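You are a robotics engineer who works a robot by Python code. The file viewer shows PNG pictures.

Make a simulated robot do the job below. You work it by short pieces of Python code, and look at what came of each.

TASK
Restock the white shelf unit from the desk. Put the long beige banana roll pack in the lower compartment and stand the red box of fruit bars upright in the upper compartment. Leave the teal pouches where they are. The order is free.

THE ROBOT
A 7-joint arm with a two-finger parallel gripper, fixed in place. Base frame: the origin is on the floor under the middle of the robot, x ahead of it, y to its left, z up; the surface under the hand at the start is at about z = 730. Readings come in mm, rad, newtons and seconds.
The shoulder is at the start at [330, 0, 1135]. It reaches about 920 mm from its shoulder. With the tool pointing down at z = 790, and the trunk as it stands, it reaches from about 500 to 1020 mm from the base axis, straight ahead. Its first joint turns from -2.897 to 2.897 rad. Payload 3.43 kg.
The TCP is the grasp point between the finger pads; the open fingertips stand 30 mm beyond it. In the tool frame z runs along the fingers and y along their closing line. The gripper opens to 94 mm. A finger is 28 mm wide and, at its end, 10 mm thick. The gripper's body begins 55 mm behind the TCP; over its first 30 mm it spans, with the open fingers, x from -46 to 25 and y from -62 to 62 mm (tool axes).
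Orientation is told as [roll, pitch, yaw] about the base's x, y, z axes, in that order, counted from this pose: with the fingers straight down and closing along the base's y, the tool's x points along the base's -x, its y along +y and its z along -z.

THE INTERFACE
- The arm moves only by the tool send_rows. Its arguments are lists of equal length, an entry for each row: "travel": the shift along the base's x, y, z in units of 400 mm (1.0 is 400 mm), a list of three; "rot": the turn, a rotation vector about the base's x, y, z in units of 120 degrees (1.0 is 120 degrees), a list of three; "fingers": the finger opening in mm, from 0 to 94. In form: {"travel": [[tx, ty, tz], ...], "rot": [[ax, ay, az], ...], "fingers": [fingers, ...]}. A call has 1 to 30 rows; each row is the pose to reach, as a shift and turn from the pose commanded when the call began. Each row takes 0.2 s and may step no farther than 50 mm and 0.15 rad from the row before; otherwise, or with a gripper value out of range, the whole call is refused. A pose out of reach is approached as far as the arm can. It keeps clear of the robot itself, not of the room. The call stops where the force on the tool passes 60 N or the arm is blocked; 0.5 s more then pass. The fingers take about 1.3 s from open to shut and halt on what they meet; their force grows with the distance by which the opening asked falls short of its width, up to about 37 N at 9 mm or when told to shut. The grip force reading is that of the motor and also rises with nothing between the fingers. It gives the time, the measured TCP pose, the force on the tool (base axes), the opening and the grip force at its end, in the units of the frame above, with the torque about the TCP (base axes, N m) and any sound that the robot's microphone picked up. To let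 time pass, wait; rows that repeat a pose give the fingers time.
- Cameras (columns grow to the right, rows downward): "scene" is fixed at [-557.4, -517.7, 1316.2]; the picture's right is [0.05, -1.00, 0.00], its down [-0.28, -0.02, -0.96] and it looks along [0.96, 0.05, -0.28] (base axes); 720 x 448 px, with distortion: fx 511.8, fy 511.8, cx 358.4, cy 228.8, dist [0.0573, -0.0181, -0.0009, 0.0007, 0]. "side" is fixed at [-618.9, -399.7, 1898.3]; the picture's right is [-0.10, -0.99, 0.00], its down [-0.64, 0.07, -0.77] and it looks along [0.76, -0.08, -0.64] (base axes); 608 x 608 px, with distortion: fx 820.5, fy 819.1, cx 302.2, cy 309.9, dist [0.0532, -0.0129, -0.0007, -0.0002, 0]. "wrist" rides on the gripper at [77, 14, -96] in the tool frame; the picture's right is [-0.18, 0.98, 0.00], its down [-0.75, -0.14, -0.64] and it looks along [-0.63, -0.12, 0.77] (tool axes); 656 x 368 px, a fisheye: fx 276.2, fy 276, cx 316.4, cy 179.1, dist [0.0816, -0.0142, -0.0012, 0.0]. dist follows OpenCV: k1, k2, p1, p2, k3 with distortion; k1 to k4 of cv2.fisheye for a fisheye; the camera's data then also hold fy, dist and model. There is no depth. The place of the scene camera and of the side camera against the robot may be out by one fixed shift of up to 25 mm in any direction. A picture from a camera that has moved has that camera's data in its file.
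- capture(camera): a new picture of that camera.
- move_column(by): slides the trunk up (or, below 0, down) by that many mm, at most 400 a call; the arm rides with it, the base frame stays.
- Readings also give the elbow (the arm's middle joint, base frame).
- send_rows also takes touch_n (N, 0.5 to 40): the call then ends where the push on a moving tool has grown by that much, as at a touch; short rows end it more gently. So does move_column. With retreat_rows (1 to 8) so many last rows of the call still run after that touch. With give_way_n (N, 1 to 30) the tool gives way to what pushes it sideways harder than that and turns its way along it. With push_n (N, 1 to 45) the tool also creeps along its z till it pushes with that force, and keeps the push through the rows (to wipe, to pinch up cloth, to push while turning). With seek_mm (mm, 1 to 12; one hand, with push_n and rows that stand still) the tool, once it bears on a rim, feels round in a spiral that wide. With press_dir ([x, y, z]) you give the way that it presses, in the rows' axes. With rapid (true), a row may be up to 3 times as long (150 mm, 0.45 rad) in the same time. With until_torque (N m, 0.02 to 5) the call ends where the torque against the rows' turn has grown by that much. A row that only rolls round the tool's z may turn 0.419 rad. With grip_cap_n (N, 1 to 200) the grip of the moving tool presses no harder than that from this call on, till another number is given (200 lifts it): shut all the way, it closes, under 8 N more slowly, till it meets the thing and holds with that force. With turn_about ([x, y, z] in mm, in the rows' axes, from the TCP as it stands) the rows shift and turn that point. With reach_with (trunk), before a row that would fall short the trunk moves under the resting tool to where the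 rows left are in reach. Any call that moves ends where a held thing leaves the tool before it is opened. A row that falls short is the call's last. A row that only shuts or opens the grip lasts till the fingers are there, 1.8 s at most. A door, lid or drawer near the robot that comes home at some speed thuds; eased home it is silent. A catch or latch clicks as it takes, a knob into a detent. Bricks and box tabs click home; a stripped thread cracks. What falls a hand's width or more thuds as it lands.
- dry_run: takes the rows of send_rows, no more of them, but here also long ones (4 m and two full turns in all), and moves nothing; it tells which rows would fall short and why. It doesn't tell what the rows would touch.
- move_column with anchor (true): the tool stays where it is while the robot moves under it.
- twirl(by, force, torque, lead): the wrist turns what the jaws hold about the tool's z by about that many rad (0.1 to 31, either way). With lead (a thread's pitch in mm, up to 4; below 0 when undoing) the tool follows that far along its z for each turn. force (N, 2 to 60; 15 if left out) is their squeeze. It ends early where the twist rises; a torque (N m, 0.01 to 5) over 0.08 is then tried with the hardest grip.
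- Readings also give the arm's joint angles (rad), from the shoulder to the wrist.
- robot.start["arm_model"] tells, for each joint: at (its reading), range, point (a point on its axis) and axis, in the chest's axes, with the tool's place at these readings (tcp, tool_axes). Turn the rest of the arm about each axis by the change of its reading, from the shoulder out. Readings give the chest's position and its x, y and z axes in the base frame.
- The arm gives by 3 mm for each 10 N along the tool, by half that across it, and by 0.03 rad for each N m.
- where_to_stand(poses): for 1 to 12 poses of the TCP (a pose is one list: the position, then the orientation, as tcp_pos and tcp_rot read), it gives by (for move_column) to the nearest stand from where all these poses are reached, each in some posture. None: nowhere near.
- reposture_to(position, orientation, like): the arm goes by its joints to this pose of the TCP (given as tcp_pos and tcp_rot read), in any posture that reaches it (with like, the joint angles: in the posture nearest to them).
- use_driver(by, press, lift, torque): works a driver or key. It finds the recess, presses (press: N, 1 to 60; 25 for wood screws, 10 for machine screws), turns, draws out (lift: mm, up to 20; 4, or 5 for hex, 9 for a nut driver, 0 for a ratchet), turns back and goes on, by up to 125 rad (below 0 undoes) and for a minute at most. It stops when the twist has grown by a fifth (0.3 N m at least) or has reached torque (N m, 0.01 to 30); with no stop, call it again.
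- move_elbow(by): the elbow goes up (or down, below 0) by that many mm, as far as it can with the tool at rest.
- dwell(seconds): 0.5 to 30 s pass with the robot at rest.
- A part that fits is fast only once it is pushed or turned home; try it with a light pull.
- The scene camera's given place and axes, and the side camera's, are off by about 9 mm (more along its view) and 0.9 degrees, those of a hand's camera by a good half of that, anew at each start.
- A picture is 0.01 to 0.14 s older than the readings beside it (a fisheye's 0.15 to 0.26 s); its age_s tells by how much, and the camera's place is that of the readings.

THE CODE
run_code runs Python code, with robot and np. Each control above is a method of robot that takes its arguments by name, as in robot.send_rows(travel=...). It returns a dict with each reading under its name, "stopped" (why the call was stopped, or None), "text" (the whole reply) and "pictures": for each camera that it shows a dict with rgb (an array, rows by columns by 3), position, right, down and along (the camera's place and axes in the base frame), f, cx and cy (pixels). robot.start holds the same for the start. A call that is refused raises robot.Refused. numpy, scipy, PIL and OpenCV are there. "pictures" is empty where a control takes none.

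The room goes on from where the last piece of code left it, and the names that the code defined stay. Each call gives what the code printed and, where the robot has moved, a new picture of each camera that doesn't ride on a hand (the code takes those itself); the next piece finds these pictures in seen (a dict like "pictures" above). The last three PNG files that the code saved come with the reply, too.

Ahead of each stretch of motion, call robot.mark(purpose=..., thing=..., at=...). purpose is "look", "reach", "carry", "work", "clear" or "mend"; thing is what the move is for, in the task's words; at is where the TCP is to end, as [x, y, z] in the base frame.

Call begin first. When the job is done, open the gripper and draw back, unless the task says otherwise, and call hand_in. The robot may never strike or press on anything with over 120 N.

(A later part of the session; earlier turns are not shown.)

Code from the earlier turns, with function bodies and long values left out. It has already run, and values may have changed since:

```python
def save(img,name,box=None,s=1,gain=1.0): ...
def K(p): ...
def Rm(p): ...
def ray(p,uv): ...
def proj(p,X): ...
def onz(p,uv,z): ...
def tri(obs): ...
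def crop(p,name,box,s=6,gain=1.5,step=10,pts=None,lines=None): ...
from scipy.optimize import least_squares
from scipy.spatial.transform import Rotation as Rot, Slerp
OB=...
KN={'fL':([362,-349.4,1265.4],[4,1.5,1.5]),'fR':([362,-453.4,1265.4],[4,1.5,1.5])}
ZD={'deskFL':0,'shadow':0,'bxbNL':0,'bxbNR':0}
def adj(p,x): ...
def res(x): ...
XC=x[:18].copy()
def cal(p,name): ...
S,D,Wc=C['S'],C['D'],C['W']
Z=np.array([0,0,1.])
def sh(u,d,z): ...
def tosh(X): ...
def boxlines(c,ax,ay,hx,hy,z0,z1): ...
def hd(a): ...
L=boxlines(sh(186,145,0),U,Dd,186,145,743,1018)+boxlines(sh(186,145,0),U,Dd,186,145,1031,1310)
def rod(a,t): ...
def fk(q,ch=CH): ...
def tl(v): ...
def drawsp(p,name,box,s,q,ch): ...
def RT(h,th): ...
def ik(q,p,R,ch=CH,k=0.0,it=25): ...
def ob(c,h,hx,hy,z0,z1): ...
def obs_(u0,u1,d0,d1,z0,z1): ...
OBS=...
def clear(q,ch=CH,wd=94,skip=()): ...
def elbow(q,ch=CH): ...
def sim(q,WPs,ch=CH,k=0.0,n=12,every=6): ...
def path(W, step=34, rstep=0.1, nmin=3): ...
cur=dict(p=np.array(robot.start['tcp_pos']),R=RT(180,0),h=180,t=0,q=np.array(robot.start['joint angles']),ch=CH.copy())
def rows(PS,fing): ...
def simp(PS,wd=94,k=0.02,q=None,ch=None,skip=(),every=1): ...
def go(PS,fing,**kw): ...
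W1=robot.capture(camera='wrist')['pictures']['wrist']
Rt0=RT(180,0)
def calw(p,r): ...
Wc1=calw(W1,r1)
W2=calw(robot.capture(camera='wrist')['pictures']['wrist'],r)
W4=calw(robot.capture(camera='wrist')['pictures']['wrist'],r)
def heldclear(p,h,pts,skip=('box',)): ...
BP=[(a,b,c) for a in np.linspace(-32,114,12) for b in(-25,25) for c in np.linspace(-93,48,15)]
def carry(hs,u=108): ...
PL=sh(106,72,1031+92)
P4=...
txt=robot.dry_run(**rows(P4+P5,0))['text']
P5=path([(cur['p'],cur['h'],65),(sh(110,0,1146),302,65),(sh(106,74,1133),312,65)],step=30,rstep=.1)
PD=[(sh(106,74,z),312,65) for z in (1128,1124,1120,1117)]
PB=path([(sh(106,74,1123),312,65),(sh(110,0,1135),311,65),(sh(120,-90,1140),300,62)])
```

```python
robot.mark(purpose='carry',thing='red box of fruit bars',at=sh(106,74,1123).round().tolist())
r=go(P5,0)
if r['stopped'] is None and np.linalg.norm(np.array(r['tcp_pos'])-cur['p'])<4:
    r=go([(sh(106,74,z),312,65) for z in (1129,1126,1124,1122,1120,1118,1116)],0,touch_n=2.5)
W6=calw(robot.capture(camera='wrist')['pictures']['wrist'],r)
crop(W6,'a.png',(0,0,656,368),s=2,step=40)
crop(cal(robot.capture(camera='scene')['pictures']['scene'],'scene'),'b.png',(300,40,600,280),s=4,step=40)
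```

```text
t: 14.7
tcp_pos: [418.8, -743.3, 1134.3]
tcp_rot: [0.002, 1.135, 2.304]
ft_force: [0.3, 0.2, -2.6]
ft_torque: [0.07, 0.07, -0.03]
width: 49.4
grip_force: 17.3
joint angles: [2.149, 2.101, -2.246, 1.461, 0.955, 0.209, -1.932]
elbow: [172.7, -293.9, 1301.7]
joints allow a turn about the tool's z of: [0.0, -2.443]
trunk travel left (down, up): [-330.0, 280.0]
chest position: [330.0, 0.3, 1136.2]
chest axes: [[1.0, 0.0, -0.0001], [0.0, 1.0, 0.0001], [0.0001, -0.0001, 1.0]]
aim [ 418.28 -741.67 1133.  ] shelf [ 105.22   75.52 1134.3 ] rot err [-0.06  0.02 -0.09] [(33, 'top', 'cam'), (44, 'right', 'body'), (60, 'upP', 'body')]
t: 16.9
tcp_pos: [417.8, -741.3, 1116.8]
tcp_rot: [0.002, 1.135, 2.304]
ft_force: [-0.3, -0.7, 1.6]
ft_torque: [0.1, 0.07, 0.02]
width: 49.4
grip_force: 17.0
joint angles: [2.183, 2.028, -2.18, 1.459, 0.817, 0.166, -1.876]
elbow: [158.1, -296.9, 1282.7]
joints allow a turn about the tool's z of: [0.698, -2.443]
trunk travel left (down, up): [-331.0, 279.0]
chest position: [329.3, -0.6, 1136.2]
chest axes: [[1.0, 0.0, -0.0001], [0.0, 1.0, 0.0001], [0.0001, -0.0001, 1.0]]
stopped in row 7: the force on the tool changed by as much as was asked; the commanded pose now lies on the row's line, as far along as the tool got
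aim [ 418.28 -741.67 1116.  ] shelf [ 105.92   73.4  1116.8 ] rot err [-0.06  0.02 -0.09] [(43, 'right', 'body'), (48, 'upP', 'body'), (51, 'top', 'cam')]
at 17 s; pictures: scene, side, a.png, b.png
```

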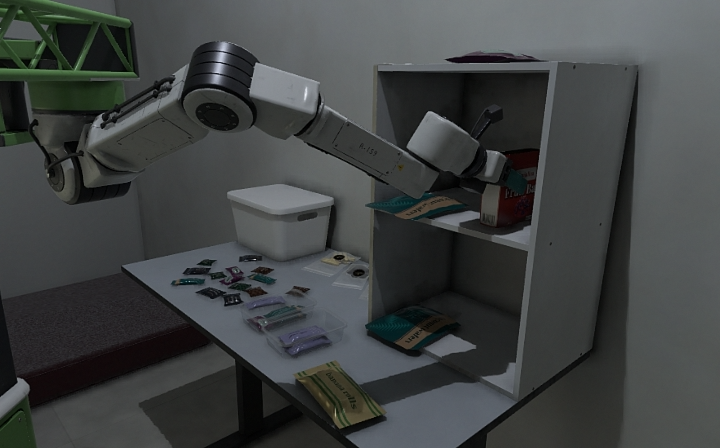

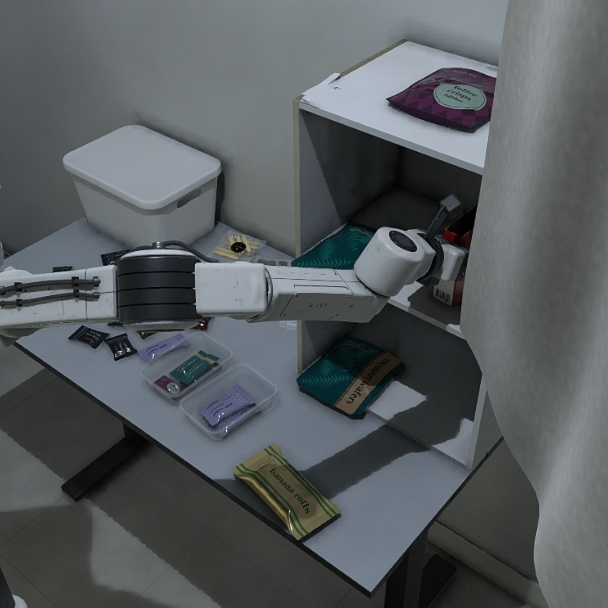

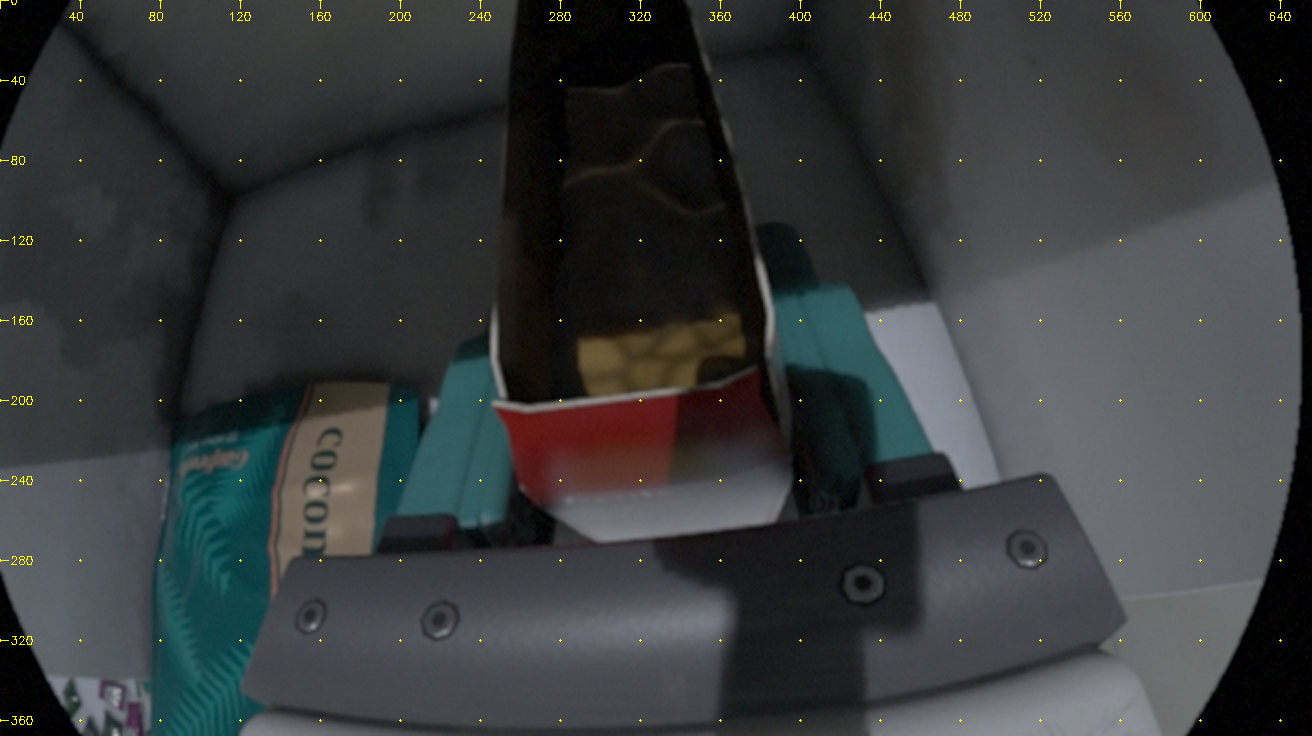

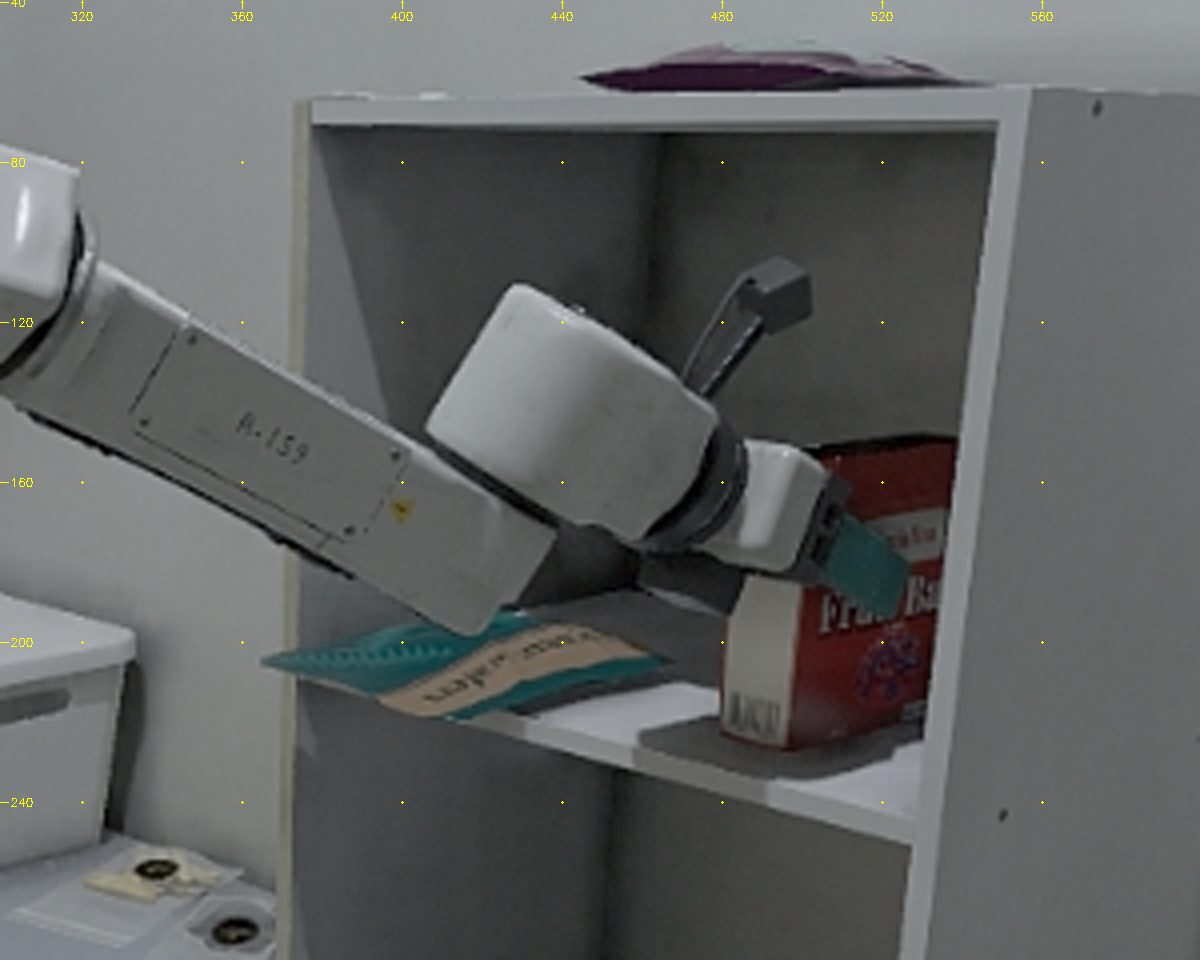

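```python
cur.update(p=sh(106,74,1116.8),R=RT(312,65),h=312,t=65)
B1=cur['p']-75*hd(312)+10*Z; B2=sh(120,-85,1128)
robot.mark(purpose='clear',thing='red box of fruit bars',at=B2.round().tolist())
PB=[(cur['p'],312,65)]+path([(cur['p'],312,65),(B1,311,65),(B2,298,63)],step=30)
simp(PB,k=0,wd=84,skip=('box',))
txt=robot.dry_run(**rows(PB,84))['text'];print(txt)
if txt.startswith('every'):
    r=go(PB[:1],84)
    if r['width']>75:
        r=go(PB[1:],84)
r7=r;W7raw=robot.capture(camera='wrist')['pictures']['wrist'];W7=calw(W7raw,r)
crop(W7,'a.png',(0,0,656,368),s=2,step=40)
crop(cal(robot.capture(camera='scene')['pictures']['scene'],'scene'),'b.png',(300,40,600,280),s=4,step=40)
```

```text
0 [ 106.   74. 1117.] 312 65 [ 2.18  2.03 -2.18  1.46  0.82  0.16 -1.88] e0 [(45, 'right', 'body'), (46, 'upP', 'body'), (51, 'top', 'cam')]
1 [ 106.   65. 1118.] 312 65 [ 2.21  2.03 -2.16  1.49  0.81  0.16 -1.88] e0 [(45, 'right', 'body'), (47, 'upP', 'body'), (50, 'top', 'cam')]
2 [ 107.   48. 1122.] 312 65 [ 2.27  2.04 -2.12  1.55  0.8   0.14 -1.89] e0 [(46, 'right', 'body'), (48, 'top', 'cam'), (49, 'upP', 'body')]
3 [ 108.   21. 1125.] 311 65 [ 2.35  2.04 -2.07  1.63  0.78  0.11 -1.9 ] e0 [(50, 'upP', 'body'), (51, 'right', 'finger'), (53, 'top', 'cam')]
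4 [ 110.   -5. 1127.] 311 65 [ 2.44  2.04 -2.02  1.72  0.76  0.08 -1.91] e0 [(53, 'right', 'finger'), (57, 'upP', 'body'), (68, 'top', 'cam')]
5 [ 113.  -32. 1127.] 308 65 [ 2.53  2.03 -1.95  1.81  0.74 -0.   -1.91] e0 [(57, 'upP', 'finger'), (58, 'right', 'finger'), (71, 'mid', 'finger')]
6 [ 116.  -58. 1128.] 304 64 [ 2.62  2.   -1.87  1.92  0.71 -0.14 -1.89] e0 [(56, 'upP', 'finger'), (69, 'right', 'finger'), (76, 'mid', 'finger')]
7 [ 119.  -76. 1128.] 300 63 [ 2.67  1.99 -1.83  1.99  0.69 -0.24 -1.85] e0 [(56, 'upP', 'finger'), (83, 'mid', 'finger'), (83, 'right', 'finger')]
8 [ 120.  -85. 1128.] 298 63 [ 2.69  1.98 -1.81  2.02  0.67 -0.29 -1.83] e0 [(56, 'upP', 'finger'), (87, 'mid', 'finger'), (92, 'right', 'finger')]
every row is in reach
t: 17.9
tcp_pos: [417.9, -741.6, 1116.9]
tcp_rot: [0.002, 1.135, 2.304]
ft_force: [0.3, -0.7, -0.1]
mean force: [0.24, -0.14, 0.23]
ft_torque: [0.03, -0.01, -0.02]
width: 84.2
grip_force: 0.0
joint angles: [2.182, 2.028, -2.18, 1.459, 0.817, 0.168, -1.874]
elbow: [158.1, -296.9, 1282.7]
joints allow a turn about the tool's z of: [0.698, -2.443]
trunk travel left (down, up): [-331.0, 279.0]
chest position: [329.3, -0.6, 1136.1]
chest axes: [[1.0, 0.0, -0.0001], [0.0, 1.0, 0.0001], [0.0001, -0.0001, 1.0]]
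aim [ 418.28 -741.67 1116.8 ] shelf [ 105.78   73.68 1116.9 ] rot err [-0.06  0.02 -0.09] [(44, 'right', 'body'), (47, 'upP', 'body'), (51, 'top', 'cam')]
t: 20.0
tcp_pos: [316.7, -620.1, 1131.3]
tcp_rot: [-0.004, 1.103, 2.056]
ft_force: [-0.3, -0.2, 0.0]
ft_torque: [-0.01, -0.01, 0.01]
width: 84.2
grip_force: 0.1
joint angles: [2.69, 1.997, -1.827, 2.009, 0.63, -0.267, -1.777]
elbow: [40.2, -181.8, 1281.1]
joints allow a turn about the tool's z of: [6.283, -0.873]
trunk travel left (down, up): [-331.0, 279.0]
chest position: [329.2, -0.6, 1136.2]
chest axes: [[1.0, 0.0, 0.0], [0.0, 1.0, 0.0001], [0.0, -0.0001, 1.0]]
aim [ 315.75 -619.34 1128.  ] shelf [ 120.14  -83.79 1131.3 ] rot err [-0.13 -0.18  0.  ] [(59, 'upP', 'finger'), (88, 'mid', 'finger'), (90, 'right', 'finger')]
at 20 s; pictures: scene, side, a.png, b.png
```

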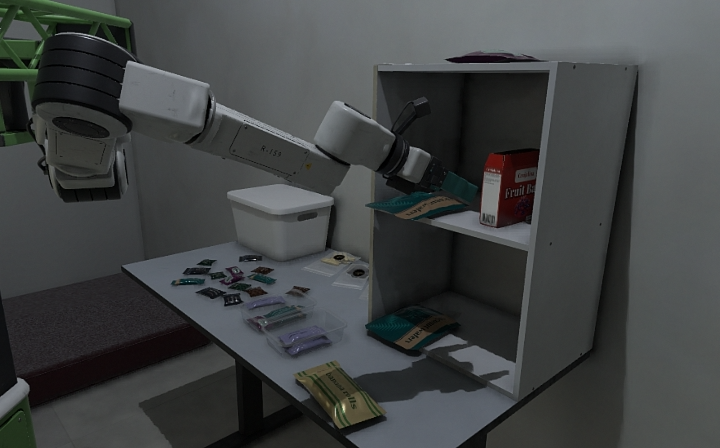

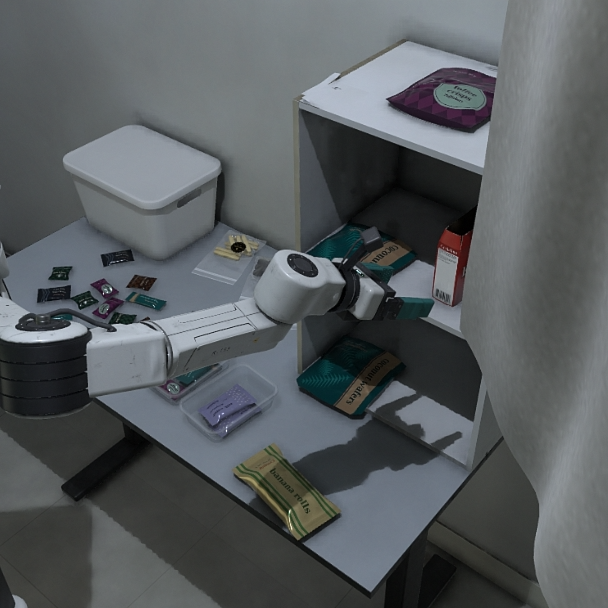

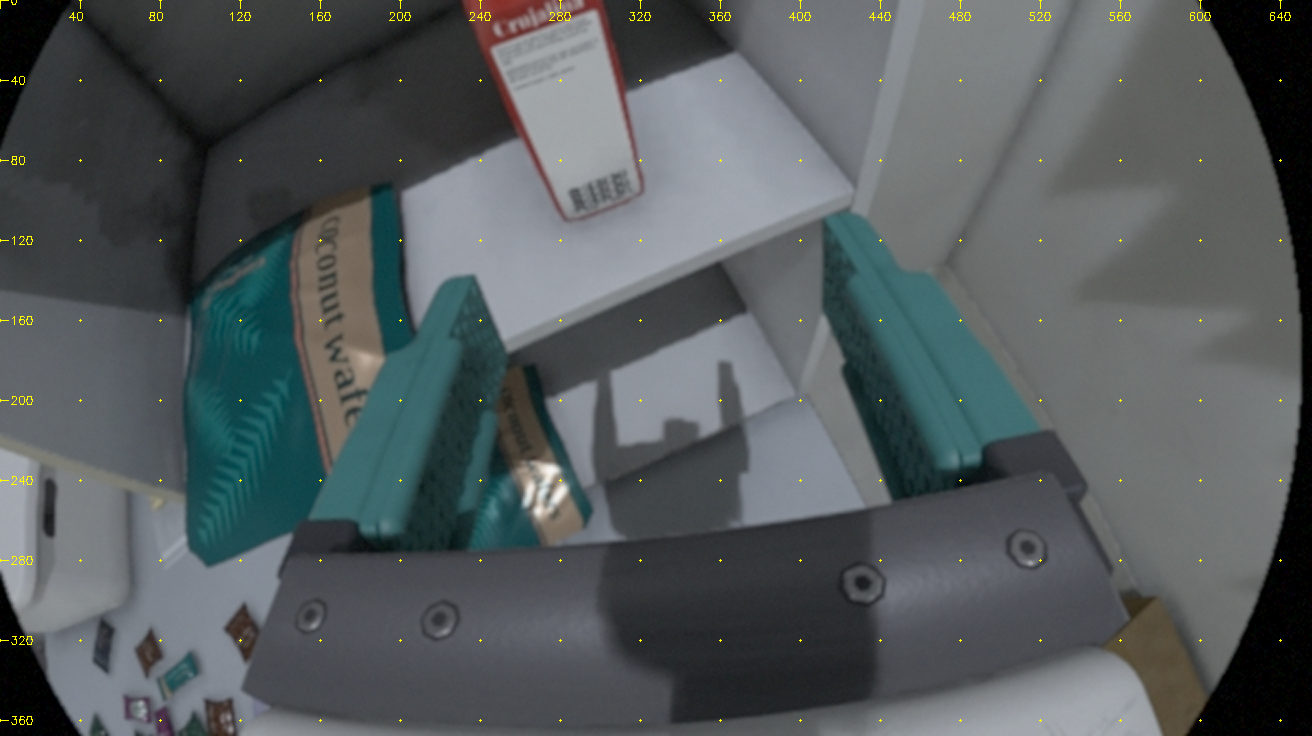

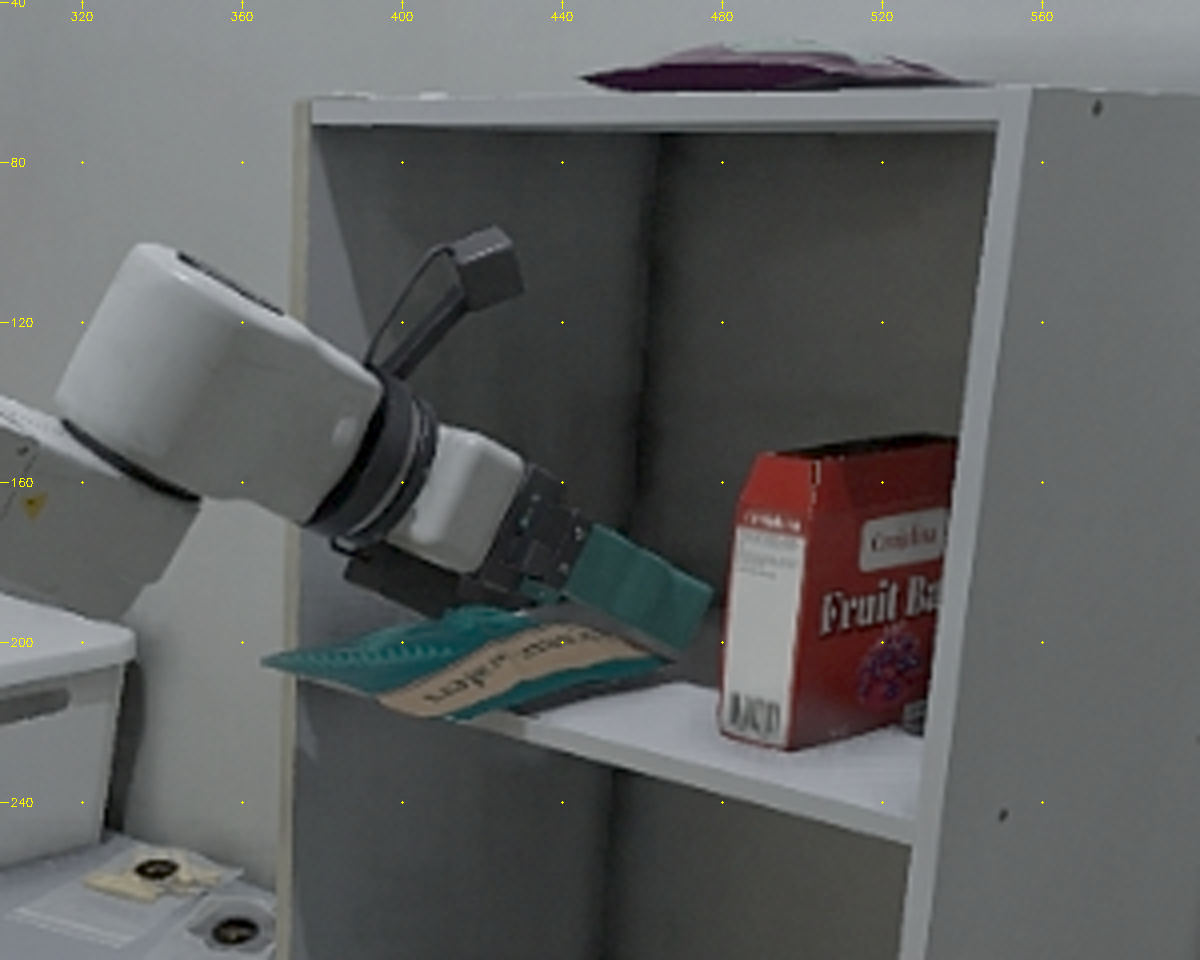

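```python
crop(W1,'a.png',(130,90,540,330),s=3,step=20)
crop(W2,'b.png',(380,90,656,368),s=4,step=20)
crop(W4,'c.png',(180,90,580,330),s=3,step=20)
```

```text
at 20 s; pictures: a.png, b.png, c.png
```

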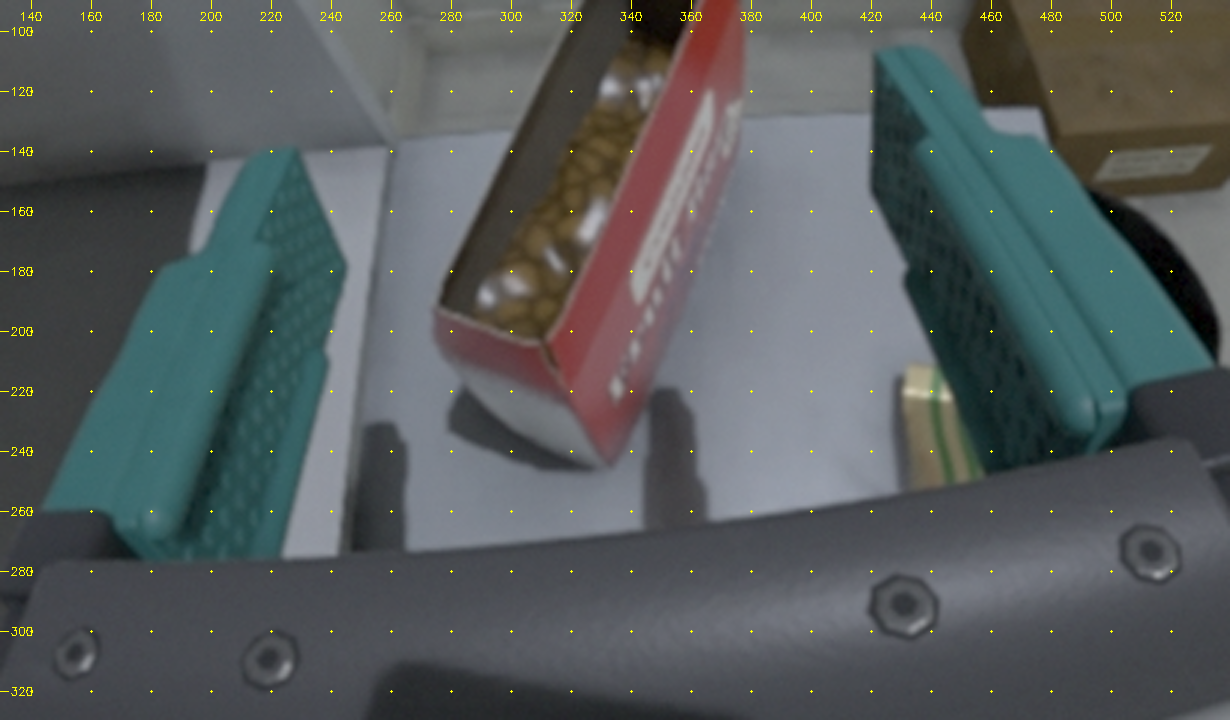

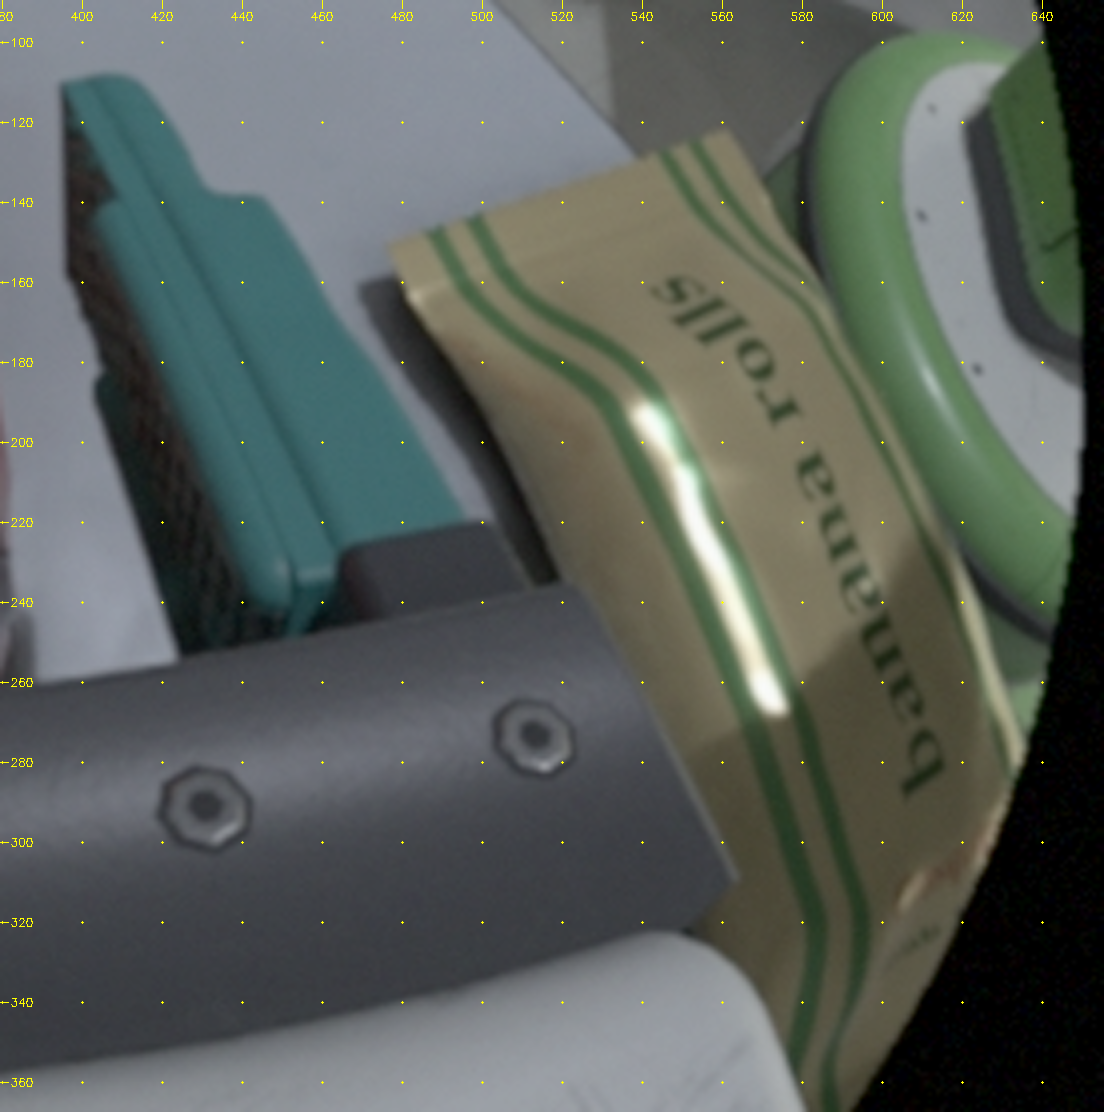

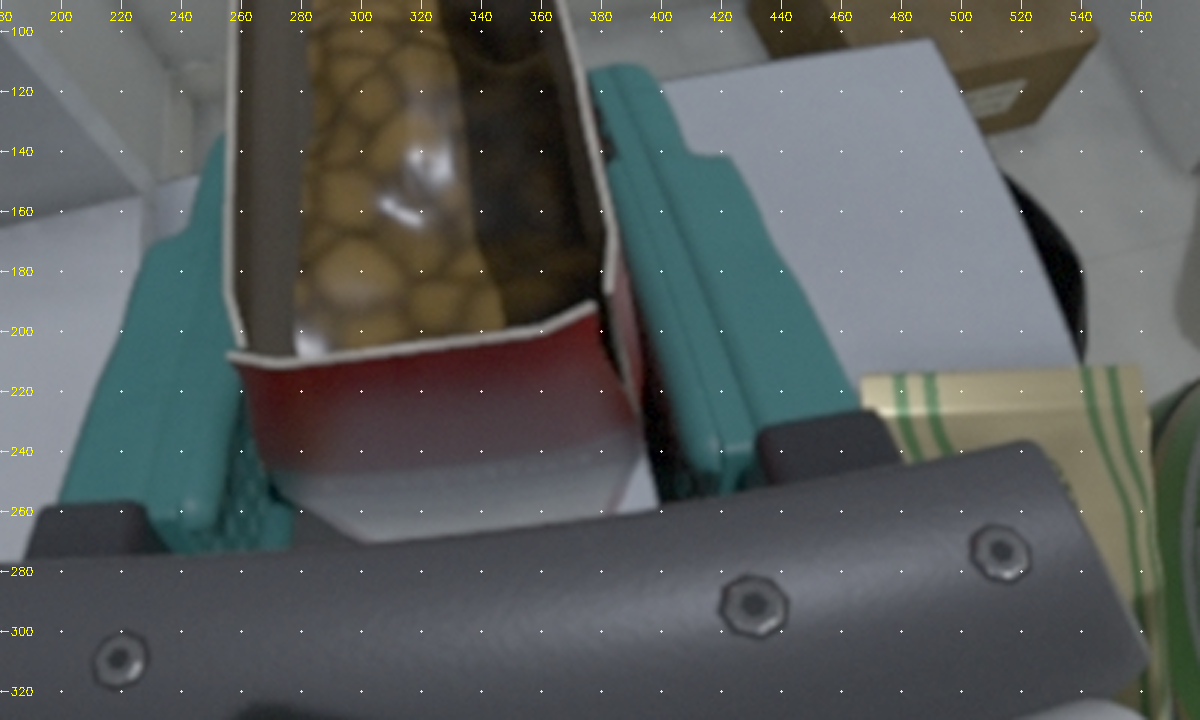

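```python
CB=dict(S=S,D=D,W=Wc,W1=Wc1,W2=W2,W4=W4,W7=W7)
OB2={k:dict(v) for k,v in OB.items()}
OB2['banNR'].update(W1=(430.5,211.5),W2=(476.5,150.3),W4=(466.5,214.3))
OB2['banNL'].update(W2=(561,121.7),W4=(559.7,211.3))
OB2['deskN']=dict(D=(370.5,592),W1=(476,125.3),W2=(452.5,43),W4=(490.5,102.7)); ZD['deskN']=0
OB2['lowFR'].update(W1=(258,137.5),W2=(188,169),W4=(227,155),W7=(397,198.5))
OB2['midFR'].update(W7=(426.5,95)); OB2['upRB'].update(W7=(195,91))
OB2['s']=dict(S=(353.5,406),D=(307,510),W2=(548.5,162.5)); OB2['b']=dict(S=(329,376),D=(273,472),W2=(609,281))
def adjw(p,y):
    M=Rm(p)@Rm(Wc).T; return adj(p,np.r_[M@y[:3],M@y[3:]])
def cams(x): return {c:(adj(p,x[0:6]) if c=='S' else adj(p,x[6:12]) if c=='D' else adjw(p,x[12:18])) for c,p in CB.items()}
p00=np.array(robot.start['tcp_pos']);R00=Rot.from_euler('xyz',robot.start['tcp_rot']).as_matrix()@Rt0
def solve():
    global names2
    names2=list(OB2)
    X0=np.array([tri([(CB[c],np.array(uv)) for c,uv in OB2[n].items()])[0] for n in names2])
    def res2(x):
        Cc=cams(x); s_=x[18:21]; zd=x[21]; xa,zt,xs,zs,a,b=x[22:28]; X=x[28:].reshape(-1,3); r=[]
        for n,Xi in zip(names2,X):
            for c,uv in OB2[n].items(): r+=list((proj(Cc[c],Xi)[0]-uv)/(0.7 if c in 'SD' else 1.0))
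            if n in KN: r+=list((Xi-KN[n][0])/KN[n][1])
            if n in ZD: r.append((Xi[2]-zd)/1.0)
        for v,uv in [((xa,-47,zt),(228,138.5)),((xa,47,zt),(421,106.5)),((-xa,-47,zt),(245,178)),((-xa,47,zt),(420,153)),((xa,34.1,zt),(394.7,110)),((-xa,34.1,zt),(396,157)),((xs,-a,zs),(155,307.3)),((xs,a,zs),(513.3,273.3)),((xs,-b,zs),(219.3,309.3)),((xs,b,zs),(431,290.8))]:
            r+=list((proj(Cc['W'],p00+R00@np.array(v))[0]-uv)/1.0)
        y=x[:18]+XC
        r+=list((y[0:3]-s_)/7)+list(y[3:6]/0.011)+list((y[6:9]-s_)/7)+list(y[9:12]/0.011)+list(y[12:15]/3.5)+list(y[15:18]/0.006)+list(s_/12)+[(zd-730)/5,(zt-29.5)/1,(a-40.4)/.7,(b-22.2)/.7]
        return np.array(r)
    so=least_squares(res2,np.r_[np.zeros(21),730,13,30,20,-62,40,22,X0.ravel()],x_scale='jac',loss='soft_l1')
    x=so.x;print((x[:18]+XC).reshape(3,6)*[1,1,1,57.3,57.3,57.3],x[18:28],so.cost); print(so.fun[-45:-25])
    return x,dict(zip(names2,x[28:].reshape(-1,3)))
x2,XP2=solve();C2=cams(x2)
for n in ['banFR','banFL','banNL','banNR','s','b','deskN','lowFR','midFR','topFL']: print(n,XP2[n],[np.round(proj(C2[c],XP2[n])[0]-uv,1) for c,uv in OB2[n].items()])
PC=np.mean([XP2[n] for n in['banFR','banFL','banNL','banNR']],0);v=XP2['banFR']+XP2['banFL']-XP2['banNL']-XP2['banNR'];PH=np.degrees(np.arctan2(v[1],v[0]));print(PC,PH,np.linalg.norm(v)/2)
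def topk(X): return np.array([(X-PC)@hd(PH),(X-PC)@hd(PH+90),X[2]])
for n in['banFR','banFL','banNL','banNR','s','b']: print(n,topk(XP2[n]))
for c,uv in [('W2',(500,190)),('W2',(510,211)),('W2',(520,232)),('D',(250,485)),('D',(265,500)),('D',(280,515)),('S',(310,392)),('S',(322,406))]: print(c,topk(onz(C2[c],uv,PC[2])))
```

```text
[[  5.39   7.99 -16.86  -0.88   0.01  -0.67]
 [  4.39   1.12  -2.26   0.53   0.22   0.3 ]
 [  2.3   -4.03  -8.37  -0.06   0.2   -0.25]] [  4.21   3.72  -6.73 729.03  13.3   26.43  21.8  -64.57  40.11  22.03] 45.95460322216364
[-0.06 -0.2  -0.11  0.15  0.65  0.77 -0.63 -0.1  -0.6   0.17 -0.67 -0.66  0.06 -0.31  0.19  0.12  0.27 -0.21  0.34  0.23]
banFR [ 370.41 -431.42  747.07] [array([0.7, 0. ]), array([-0.2, -0.1]), array([ 0.8, -0.4])]
banFL [ 319.61 -352.09  743.24] [array([ 0.2, -0. ]), array([-0.1,  0.1])]
banNL [ 161.01 -456.56  746.68] [array([-0.1, -0.1]), array([0.3, 0.3]), array([ 0.5, -2.6]), array([-0.9,  5.4])]
banNR [ 212.98 -533.97  742.82] [array([-0.3,  0.2]), array([ 0.3, -0.3]), array([ 2.3, -0.1]), array([-0.4, -0.9]), array([-0.5,  4.6])]
s [ 213.69 -477.07  752.46] [array([0.1, 0. ]), array([0., 0.]), array([0.2, 0.1])]
b [ 293.17 -425.76  759.63] [array([-0.4, -0.5]), array([-0.,  0.]), array([-0.5, -0.2])]
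deskN [  68.57 -562.04  729.13] [array([0.4, 0.1]), array([-0.1,  1.2]), array([-1.6, -3.1]), array([2.1, 3.5])]
lowFR [ 290.68 -767.24  740.04] [array([-0.3,  0.2]), array([-0.2,  0. ]), array([0.3, 0. ]), array([1.4, 2. ]), array([-5.1,  0.3]), array([ 0.4, -1.3]), array([ 0.3, -2.3])]
midFR [ 289.37 -765.3  1029.99] [array([-0. ,  0.1]), array([-0.4, -0.2]), array([-0.2,  0. ])]
topFL [ 563.17 -492.73 1322.93] [array([ 0.1, -0. ]), array([-0.1,  0. ])]
[ 266.   -443.51  744.95] 33.22652415264248 188.89700718714116
banFR [ 93.96 -47.09 747.07]
banFL [ 94.94  47.09 743.24]
banNL [-94.98  46.62 746.68]
banNR [-93.92 -46.62 742.82]
s [-62.15   0.59 752.46]
b [ 32.45  -0.04 759.63]
W2 [-57.69 -45.74 744.95]
W2 [-41.12 -45.73 744.95]
W2 [-25.01 -45.24 744.95]
D [ 44.89  41.08 744.95]
D [  3.23  39.8  744.95]
D [-36.99  38.55 744.95]
S [ 22.02  43.69 744.95]
S [-25.65  43.31 744.95]
at 20 s; pictures: none, as the robot has not moved
```

```python
OBS['box']=ob(sh(104,115,0),312,71,25,1031,1171)
PC0=np.array([PC[0],PC[1],0])-1.5*hd(PH+90)
for TH in (45,52):
    t=np.radians(TH); zg=730+3+30*np.cos(t)+14*np.sin(t)
    GPk=PC0+15*hd(PH)+zg*Z
    Q1=path([(cur['p'],cur['h'],cur['t']),(sh(140,-140,1040),268,58),(sh(195,-222,915),228,TH+3),(GPk+8*hd(PH)+55*Z,180+PH,TH)],step=34,rstep=.115)
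    Q2=path([Q1[-1],(GPk,180+PH,TH)],step=20)
    Q3=path([Q2[-1],(GPk+40*Z,182+PH,TH),(sh(170,-195,825),250,TH),(sh(125,-110,820),290,TH),(sh(108,0,805),308,TH),(sh(104,100,zg+13+10),313,TH)],step=34,rstep=.115)
    print('TH',TH,tosh(GPk))
    q=simp(Q1,k=0,every=2);q=simp(Q2,q=q,k=0,every=4,skip=('pack',));q=simp(Q3,q=q,k=0,every=2,wd=84,skip=('pack',))
    print(len(Q1),len(Q3),robot.dry_run(**rows(Q1+Q2,94))['text'],'|',robot.dry_run(**rows(Q1[1::2]+Q2[-1:]+Q3[1:],94))['text'] if len(Q1[1::2])+len(Q3)<=30 else robot.dry_run(**rows(Q1[1::2]+Q2[-1:]+Q3[::2]+Q3[-1:],94))['text'])
```

```text
TH 45 [ 223.54 -239.98  764.11]
0 [ 121.  -89. 1122.] 296 63 [ 2.7   1.98 -1.82  2.04  0.61 -0.34 -1.75] e0 [(49, 'upP', 'finger'), (82, 'mid', 'finger'), (90, 'box', 'finger')]
2 [ 126. -108. 1091.] 285 61 [ 2.7   1.89 -1.81  2.15  0.51 -0.63 -1.63] e0 [(47, 'upP', 'finger'), (71, 'mid', 'finger'), (100, 'box', 'finger')]
4 [ 136. -132. 1052.] 272 59 [ 2.68  1.84 -1.85  2.25  0.45 -0.95 -1.46] e0 [(53, 'upP', 'finger'), (72, 'mid', 'finger'), (117, 'box', 'finger')]
6 [ 150. -158. 1015.] 259 56 [ 2.62  1.8  -1.91  2.33  0.46 -1.25 -1.29] e0 [(67, 'upP', 'finger'), (93, 'mid', 'finger'), (141, 'box', 'finger')]
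8 [ 167. -186.  978.] 246 53 [ 2.55  1.76 -1.96  2.38  0.53 -1.51 -1.11] e0 [(95, 'upP', 'body'), (128, 'mid', 'finger'), (179, 'box', 'finger')]
10 [ 186. -212.  937.] 233 49 [ 2.5   1.67 -2.01  2.4   0.61 -1.72 -0.92] e0 [(116, 'upP', 'body'), (142, 'pack', 'finger'), (156, 'mid', 'body')]
12 [ 206. -230.  885.] 222 47 [ 2.44  1.56 -2.07  2.37  0.65 -1.86 -0.73] e0 [(90, 'pack', 'finger'), (118, 'tubs', 'body'), (125, 'desk', 'finger')]
14 [ 227. -237.  831.] 215 45 [ 2.39  1.43 -2.14  2.31  0.65 -1.94 -0.58] e0 [(35, 'pack', 'finger'), (62, 'tubs', 'body'), (70, 'desk', 'finger')]
15 [ 231. -238.  819.] 213 45 [ 2.38  1.41 -2.15  2.29  0.65 -1.95 -0.56] e0 [(23, 'pack', 'finger'), (51, 'tubs', 'body'), (58, 'desk', 'finger')]
0 [ 230. -239.  813.] 213 45 [ 2.38  1.4  -2.16  2.28  0.63 -1.94 -0.55] e0 [(47, 'tubs', 'body'), (52, 'desk', 'finger'), (131, 'upP', 'wrist')]
4 [ 224. -240.  764.] 213 45 [ 2.37  1.35 -2.26  2.17  0.55 -1.85 -0.54] e0 [(3, 'desk', 'finger'), (24, 'tubs', 'body'), (128, 'lowP', 'body')]
0 [ 224. -240.  778.] 214 45 [ 2.38  1.37 -2.24  2.2   0.57 -1.87 -0.55] e0 [(17, 'desk', 'finger'), (28, 'tubs', 'body'), (130, 'lowP', 'body')]
2 [ 221. -238.  810.] 218 45 [ 2.4   1.44 -2.21  2.28  0.57 -1.85 -0.62] e0 [(49, 'desk', 'finger'), (55, 'tubs', 'body'), (139, 'lowP', 'body')]
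4 [ 201. -223.  821.] 231 45 [ 2.44  1.53 -2.25  2.29  0.46 -1.65 -0.78] e0 [(60, 'desk', 'finger'), (73, 'tubs', 'body'), (138, 'lowP', 'finger')]
6 [ 176. -200.  825.] 246 45 [ 2.49  1.6  -2.29  2.23  0.34 -1.35 -0.97] e0 [(64, 'desk', 'finger'), (86, 'tubs', 'body'), (119, 'lowP', 'finger')]
8 [ 157. -179.  825.] 260 45 [ 2.52  1.65 -2.31  2.15  0.25 -1.08 -1.12] e0 [(64, 'desk', 'finger'), (97, 'tubs', 'body'), (103, 'lowP', 'finger')]
10 [ 144. -154.  823.] 273 45 [ 2.52  1.67 -2.32  2.05  0.18 -0.8  -1.26] e0 [(62, 'desk', 'finger'), (85, 'lowP', 'finger'), (110, 'tubs', 'body')]
12 [ 130. -122.  821.] 286 45 [ 2.48  1.67 -2.33  1.9   0.16 -0.52 -1.38] e0 [(60, 'desk', 'finger'), (67, 'lowP', 'finger'), (97, 'bot', 'finger')]
14 [116. -72. 816.] 298 45 [ 2.37  1.66 -2.34  1.67  0.18 -0.23 -1.5 ] e0 [(48, 'lowP', 'finger'), (54, 'desk', 'finger'), (62, 'bot', 'finger')]
16 [108.   1. 805.] 308 45 [ 2.17  1.63 -2.4   1.37  0.26  0.03 -1.57] e0 [(31, 'bot', 'finger'), (44, 'desk', 'finger'), (44, 'lowP', 'finger')]
18 [104.  67. 794.] 312 45 [ 1.96  1.56 -2.49  1.04  0.36  0.23 -1.57] e0 [(19, 'bot', 'finger'), (32, 'desk', 'finger'), (42, 'lowP', 'body')]
20 [104. 100. 787.] 313 45 [ 1.83  1.51 -2.57  0.82  0.4   0.34 -1.52] e1 [(13, 'bot', 'finger'), (26, 'desk', 'finger'), (40, 'lowP', 'body')]
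16 21 every row is in reach | every row is in reach
TH 52 [ 223.54 -239.98  762.5 ]
0 [ 121.  -89. 1122.] 296 63 [ 2.69  1.98 -1.82  2.04  0.61 -0.33 -1.75] e0 [(49, 'upP', 'finger'), (82, 'mid', 'finger'), (90, 'box', 'finger')]
2 [ 126. -108. 1091.] 285 61 [ 2.7   1.91 -1.81  2.15  0.53 -0.62 -1.63] e0 [(47, 'upP', 'finger'), (71, 'mid', 'finger'), (100, 'box', 'finger')]
4 [ 136. -132. 1053.] 272 59 [ 2.68  1.85 -1.85  2.25  0.46 -0.94 -1.46] e0 [(53, 'upP', 'finger'), (71, 'mid', 'finger'), (117, 'box', 'finger')]
6 [ 150. -157. 1015.] 259 57 [ 2.62  1.8  -1.92  2.33  0.43 -1.25 -1.28] e0 [(67, 'upP', 'finger'), (92, 'mid', 'finger'), (140, 'box', 'finger')]
8 [ 167. -186.  977.] 246 56 [ 2.54  1.73 -2.    2.39  0.44 -1.56 -1.08] e0 [(96, 'upP', 'finger'), (129, 'mid', 'finger'), (179, 'box', 'finger')]
10 [ 187. -213.  935.] 233 56 [ 2.47  1.63 -2.07  2.4   0.48 -1.81 -0.89] e0 [(119, 'upP', 'body'), (142, 'pack', 'finger'), (158, 'mid', 'body')]
12 [ 207. -231.  883.] 222 54 [ 2.41  1.5  -2.13  2.36  0.51 -1.98 -0.72] e0 [(89, 'pack', 'finger'), (109, 'tubs', 'body'), (124, 'desk', 'finger')]
14 [ 227. -237.  829.] 215 52 [ 2.33  1.45 -2.21  2.29  0.6  -2.01 -0.51] e0 [(34, 'pack', 'finger'), (54, 'tubs', 'body'), (69, 'desk', 'finger')]
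15 [ 231. -238.  818.] 213 52 [ 2.31  1.43 -2.23  2.27  0.61 -2.01 -0.47] e0 [(23, 'pack', 'finger'), (44, 'tubs', 'body'), (58, 'desk', 'finger')]
0 [ 230. -239.  811.] 213 52 [ 2.31  1.43 -2.24  2.26  0.6  -2.   -0.47] e0 [(39, 'tubs', 'body'), (52, 'desk', 'finger'), (133, 'lowP', 'body')]
4 [ 224. -240.  763.] 213 52 [ 2.29  1.37 -2.33  2.15  0.53 -1.92 -0.45] e0 [(3, 'desk', 'finger'), (12, 'tubs', 'flange'), (127, 'lowP', 'body')]
0 [ 224. -240.  776.] 214 52 [ 2.3   1.39 -2.31  2.18  0.54 -1.93 -0.46] e0 [(17, 'desk', 'finger'), (21, 'tubs', 'body'), (128, 'lowP', 'body')]
2 [ 221. -238.  809.] 218 52 [ 2.32  1.47 -2.29  2.27  0.53 -1.91 -0.52] e0 [(43, 'tubs', 'body'), (50, 'desk', 'finger'), (137, 'lowP', 'body')]
4 [ 201. -223.  820.] 231 52 [ 2.36  1.57 -2.36  2.28  0.39 -1.7  -0.65] e0 [(61, 'desk', 'finger'), (62, 'tubs', 'body'), (137, 'lowP', 'finger')]
6 [ 176. -200.  825.] 246 52 [ 2.41  1.66 -2.42  2.23  0.21 -1.4  -0.8 ] e0 [(65, 'desk', 'finger'), (76, 'tubs', 'body'), (118, 'lowP', 'finger')]
8 [ 157. -179.  825.] 260 52 [ 2.44  1.7  -2.45  2.14  0.06 -1.12 -0.89] e0 [(65, 'desk', 'finger'), (89, 'tubs', 'body'), (103, 'lowP', 'finger')]
10 [ 144. -154.  823.] 273 52 [ 2.47  1.72 -2.45  2.02 -0.09 -0.82 -0.96] e0 [(64, 'desk', 'finger'), (85, 'lowP', 'finger'), (103, 'tubs', 'body')]
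12 [ 130. -122.  821.] 286 52 [ 2.47  1.68 -2.41  1.84 -0.22 -0.51 -1.02] e0 [(61, 'desk', 'finger'), (66, 'lowP', 'finger'), (97, 'bot', 'finger')]
14 [116. -71. 816.] 299 52 [ 2.42  1.59 -2.31  1.59 -0.32 -0.19 -1.09] e0 [(48, 'lowP', 'finger'), (56, 'desk', 'finger'), (60, 'bot', 'finger')]
16 [108.   1. 805.] 308 52 [ 2.27  1.46 -2.2   1.26 -0.34  0.09 -1.2 ] e0 [(32, 'bot', 'finger'), (44, 'lowP', 'finger'), (45, 'desk', 'finger')]
18 [104.  67. 793.] 312 52 [ 2.08  1.36 -2.13  0.92 -0.28  0.27 -1.3 ] e0 [(20, 'bot', 'finger'), (33, 'desk', 'finger'), (38, 'lowP', 'body')]
20 [104. 100. 786.] 313 52 [ 1.95  1.31 -2.1   0.71 -0.22  0.37 -1.35] e0 [(13, 'bot', 'finger'), (26, 'desk', 'finger'), (39, 'lowP', 'body')]
16 21 every row is in reach | every row is in reach
at 20 s; pictures: scene, side
```

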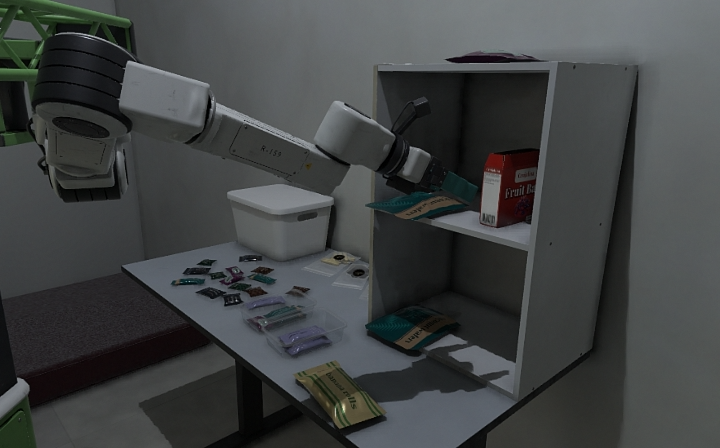

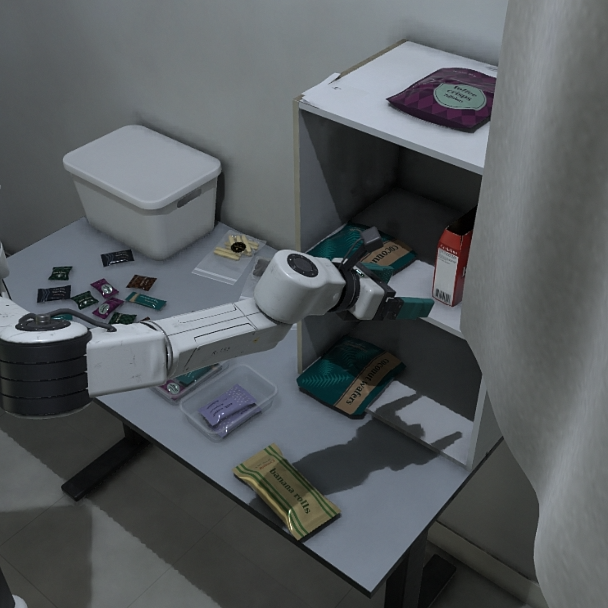

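```python
import time
TH=45;zg=763
GPk=PC0+15*hd(PH)+zg*Z
Q1=path([(cur['p'],cur['h'],cur['t']),(sh(138,-145,1045),268,58),(sh(195,-222,912),228,TH+3),(GPk+8*hd(PH)+46*Z,180+PH,TH)],step=34,rstep=.115)
robot.mark(purpose='reach',thing='banana roll pack',at=GPk.round().tolist())
txt=robot.dry_run(**rows(Q1,94))['text'];print(txt)
if txt.startswith('every'):
    r=go(Q1,94)
time.sleep(0.6)
c8=robot.capture(camera='wrist');print(c8['text']);r8=r
W8a=calw(c8['pictures']['wrist'],r);W8=adjw(W8a,x2[12:18])
LP=boxlines(np.array([PC[0],PC[1],0]),hd(PH),hd(PH+90),94.5,47,745,745)
crop(W8,'a.png',(0,0,656,368),s=2,step=40,lines=LP)
crop(W8,'b.png',(180,60,480,300),s=4,step=20)
```

```text
every row is in reach
t: 23.8
tcp_pos: [284.2, -431.9, 810.3]
tcp_rot: [0.001, 0.789, 0.577]
ft_force: [0.5, -0.6, -0.5]
ft_torque: [-0.03, -0.02, 0.01]
width: 94.0
grip_force: 0.0
joint angles: [2.328, 1.501, -2.227, 2.285, 0.702, -1.854, -0.454]
elbow: [97.6, -290.0, 1088.3]
joints allow a turn about the tool's z of: [3.665, -2.793]
trunk travel left (down, up): [-331.0, 279.0]
chest position: [329.3, -0.6, 1136.6]
chest axes: [[1.0, 0.0, -0.0001], [0.0, 1.0, 0.0001], [0.0001, -0.0001, 1.0]]
aim [ 286.07 -432.16  809.  ] shelf [ 230.23 -239.85  810.3 ] rot err [-0.08  0.19 -0.21] [(14, 'pack', 'finger'), (46, 'tubs', 'body'), (49, 'desk', 'finger')]
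taken
at 24 s; pictures: scene, side, a.png, b.png
```

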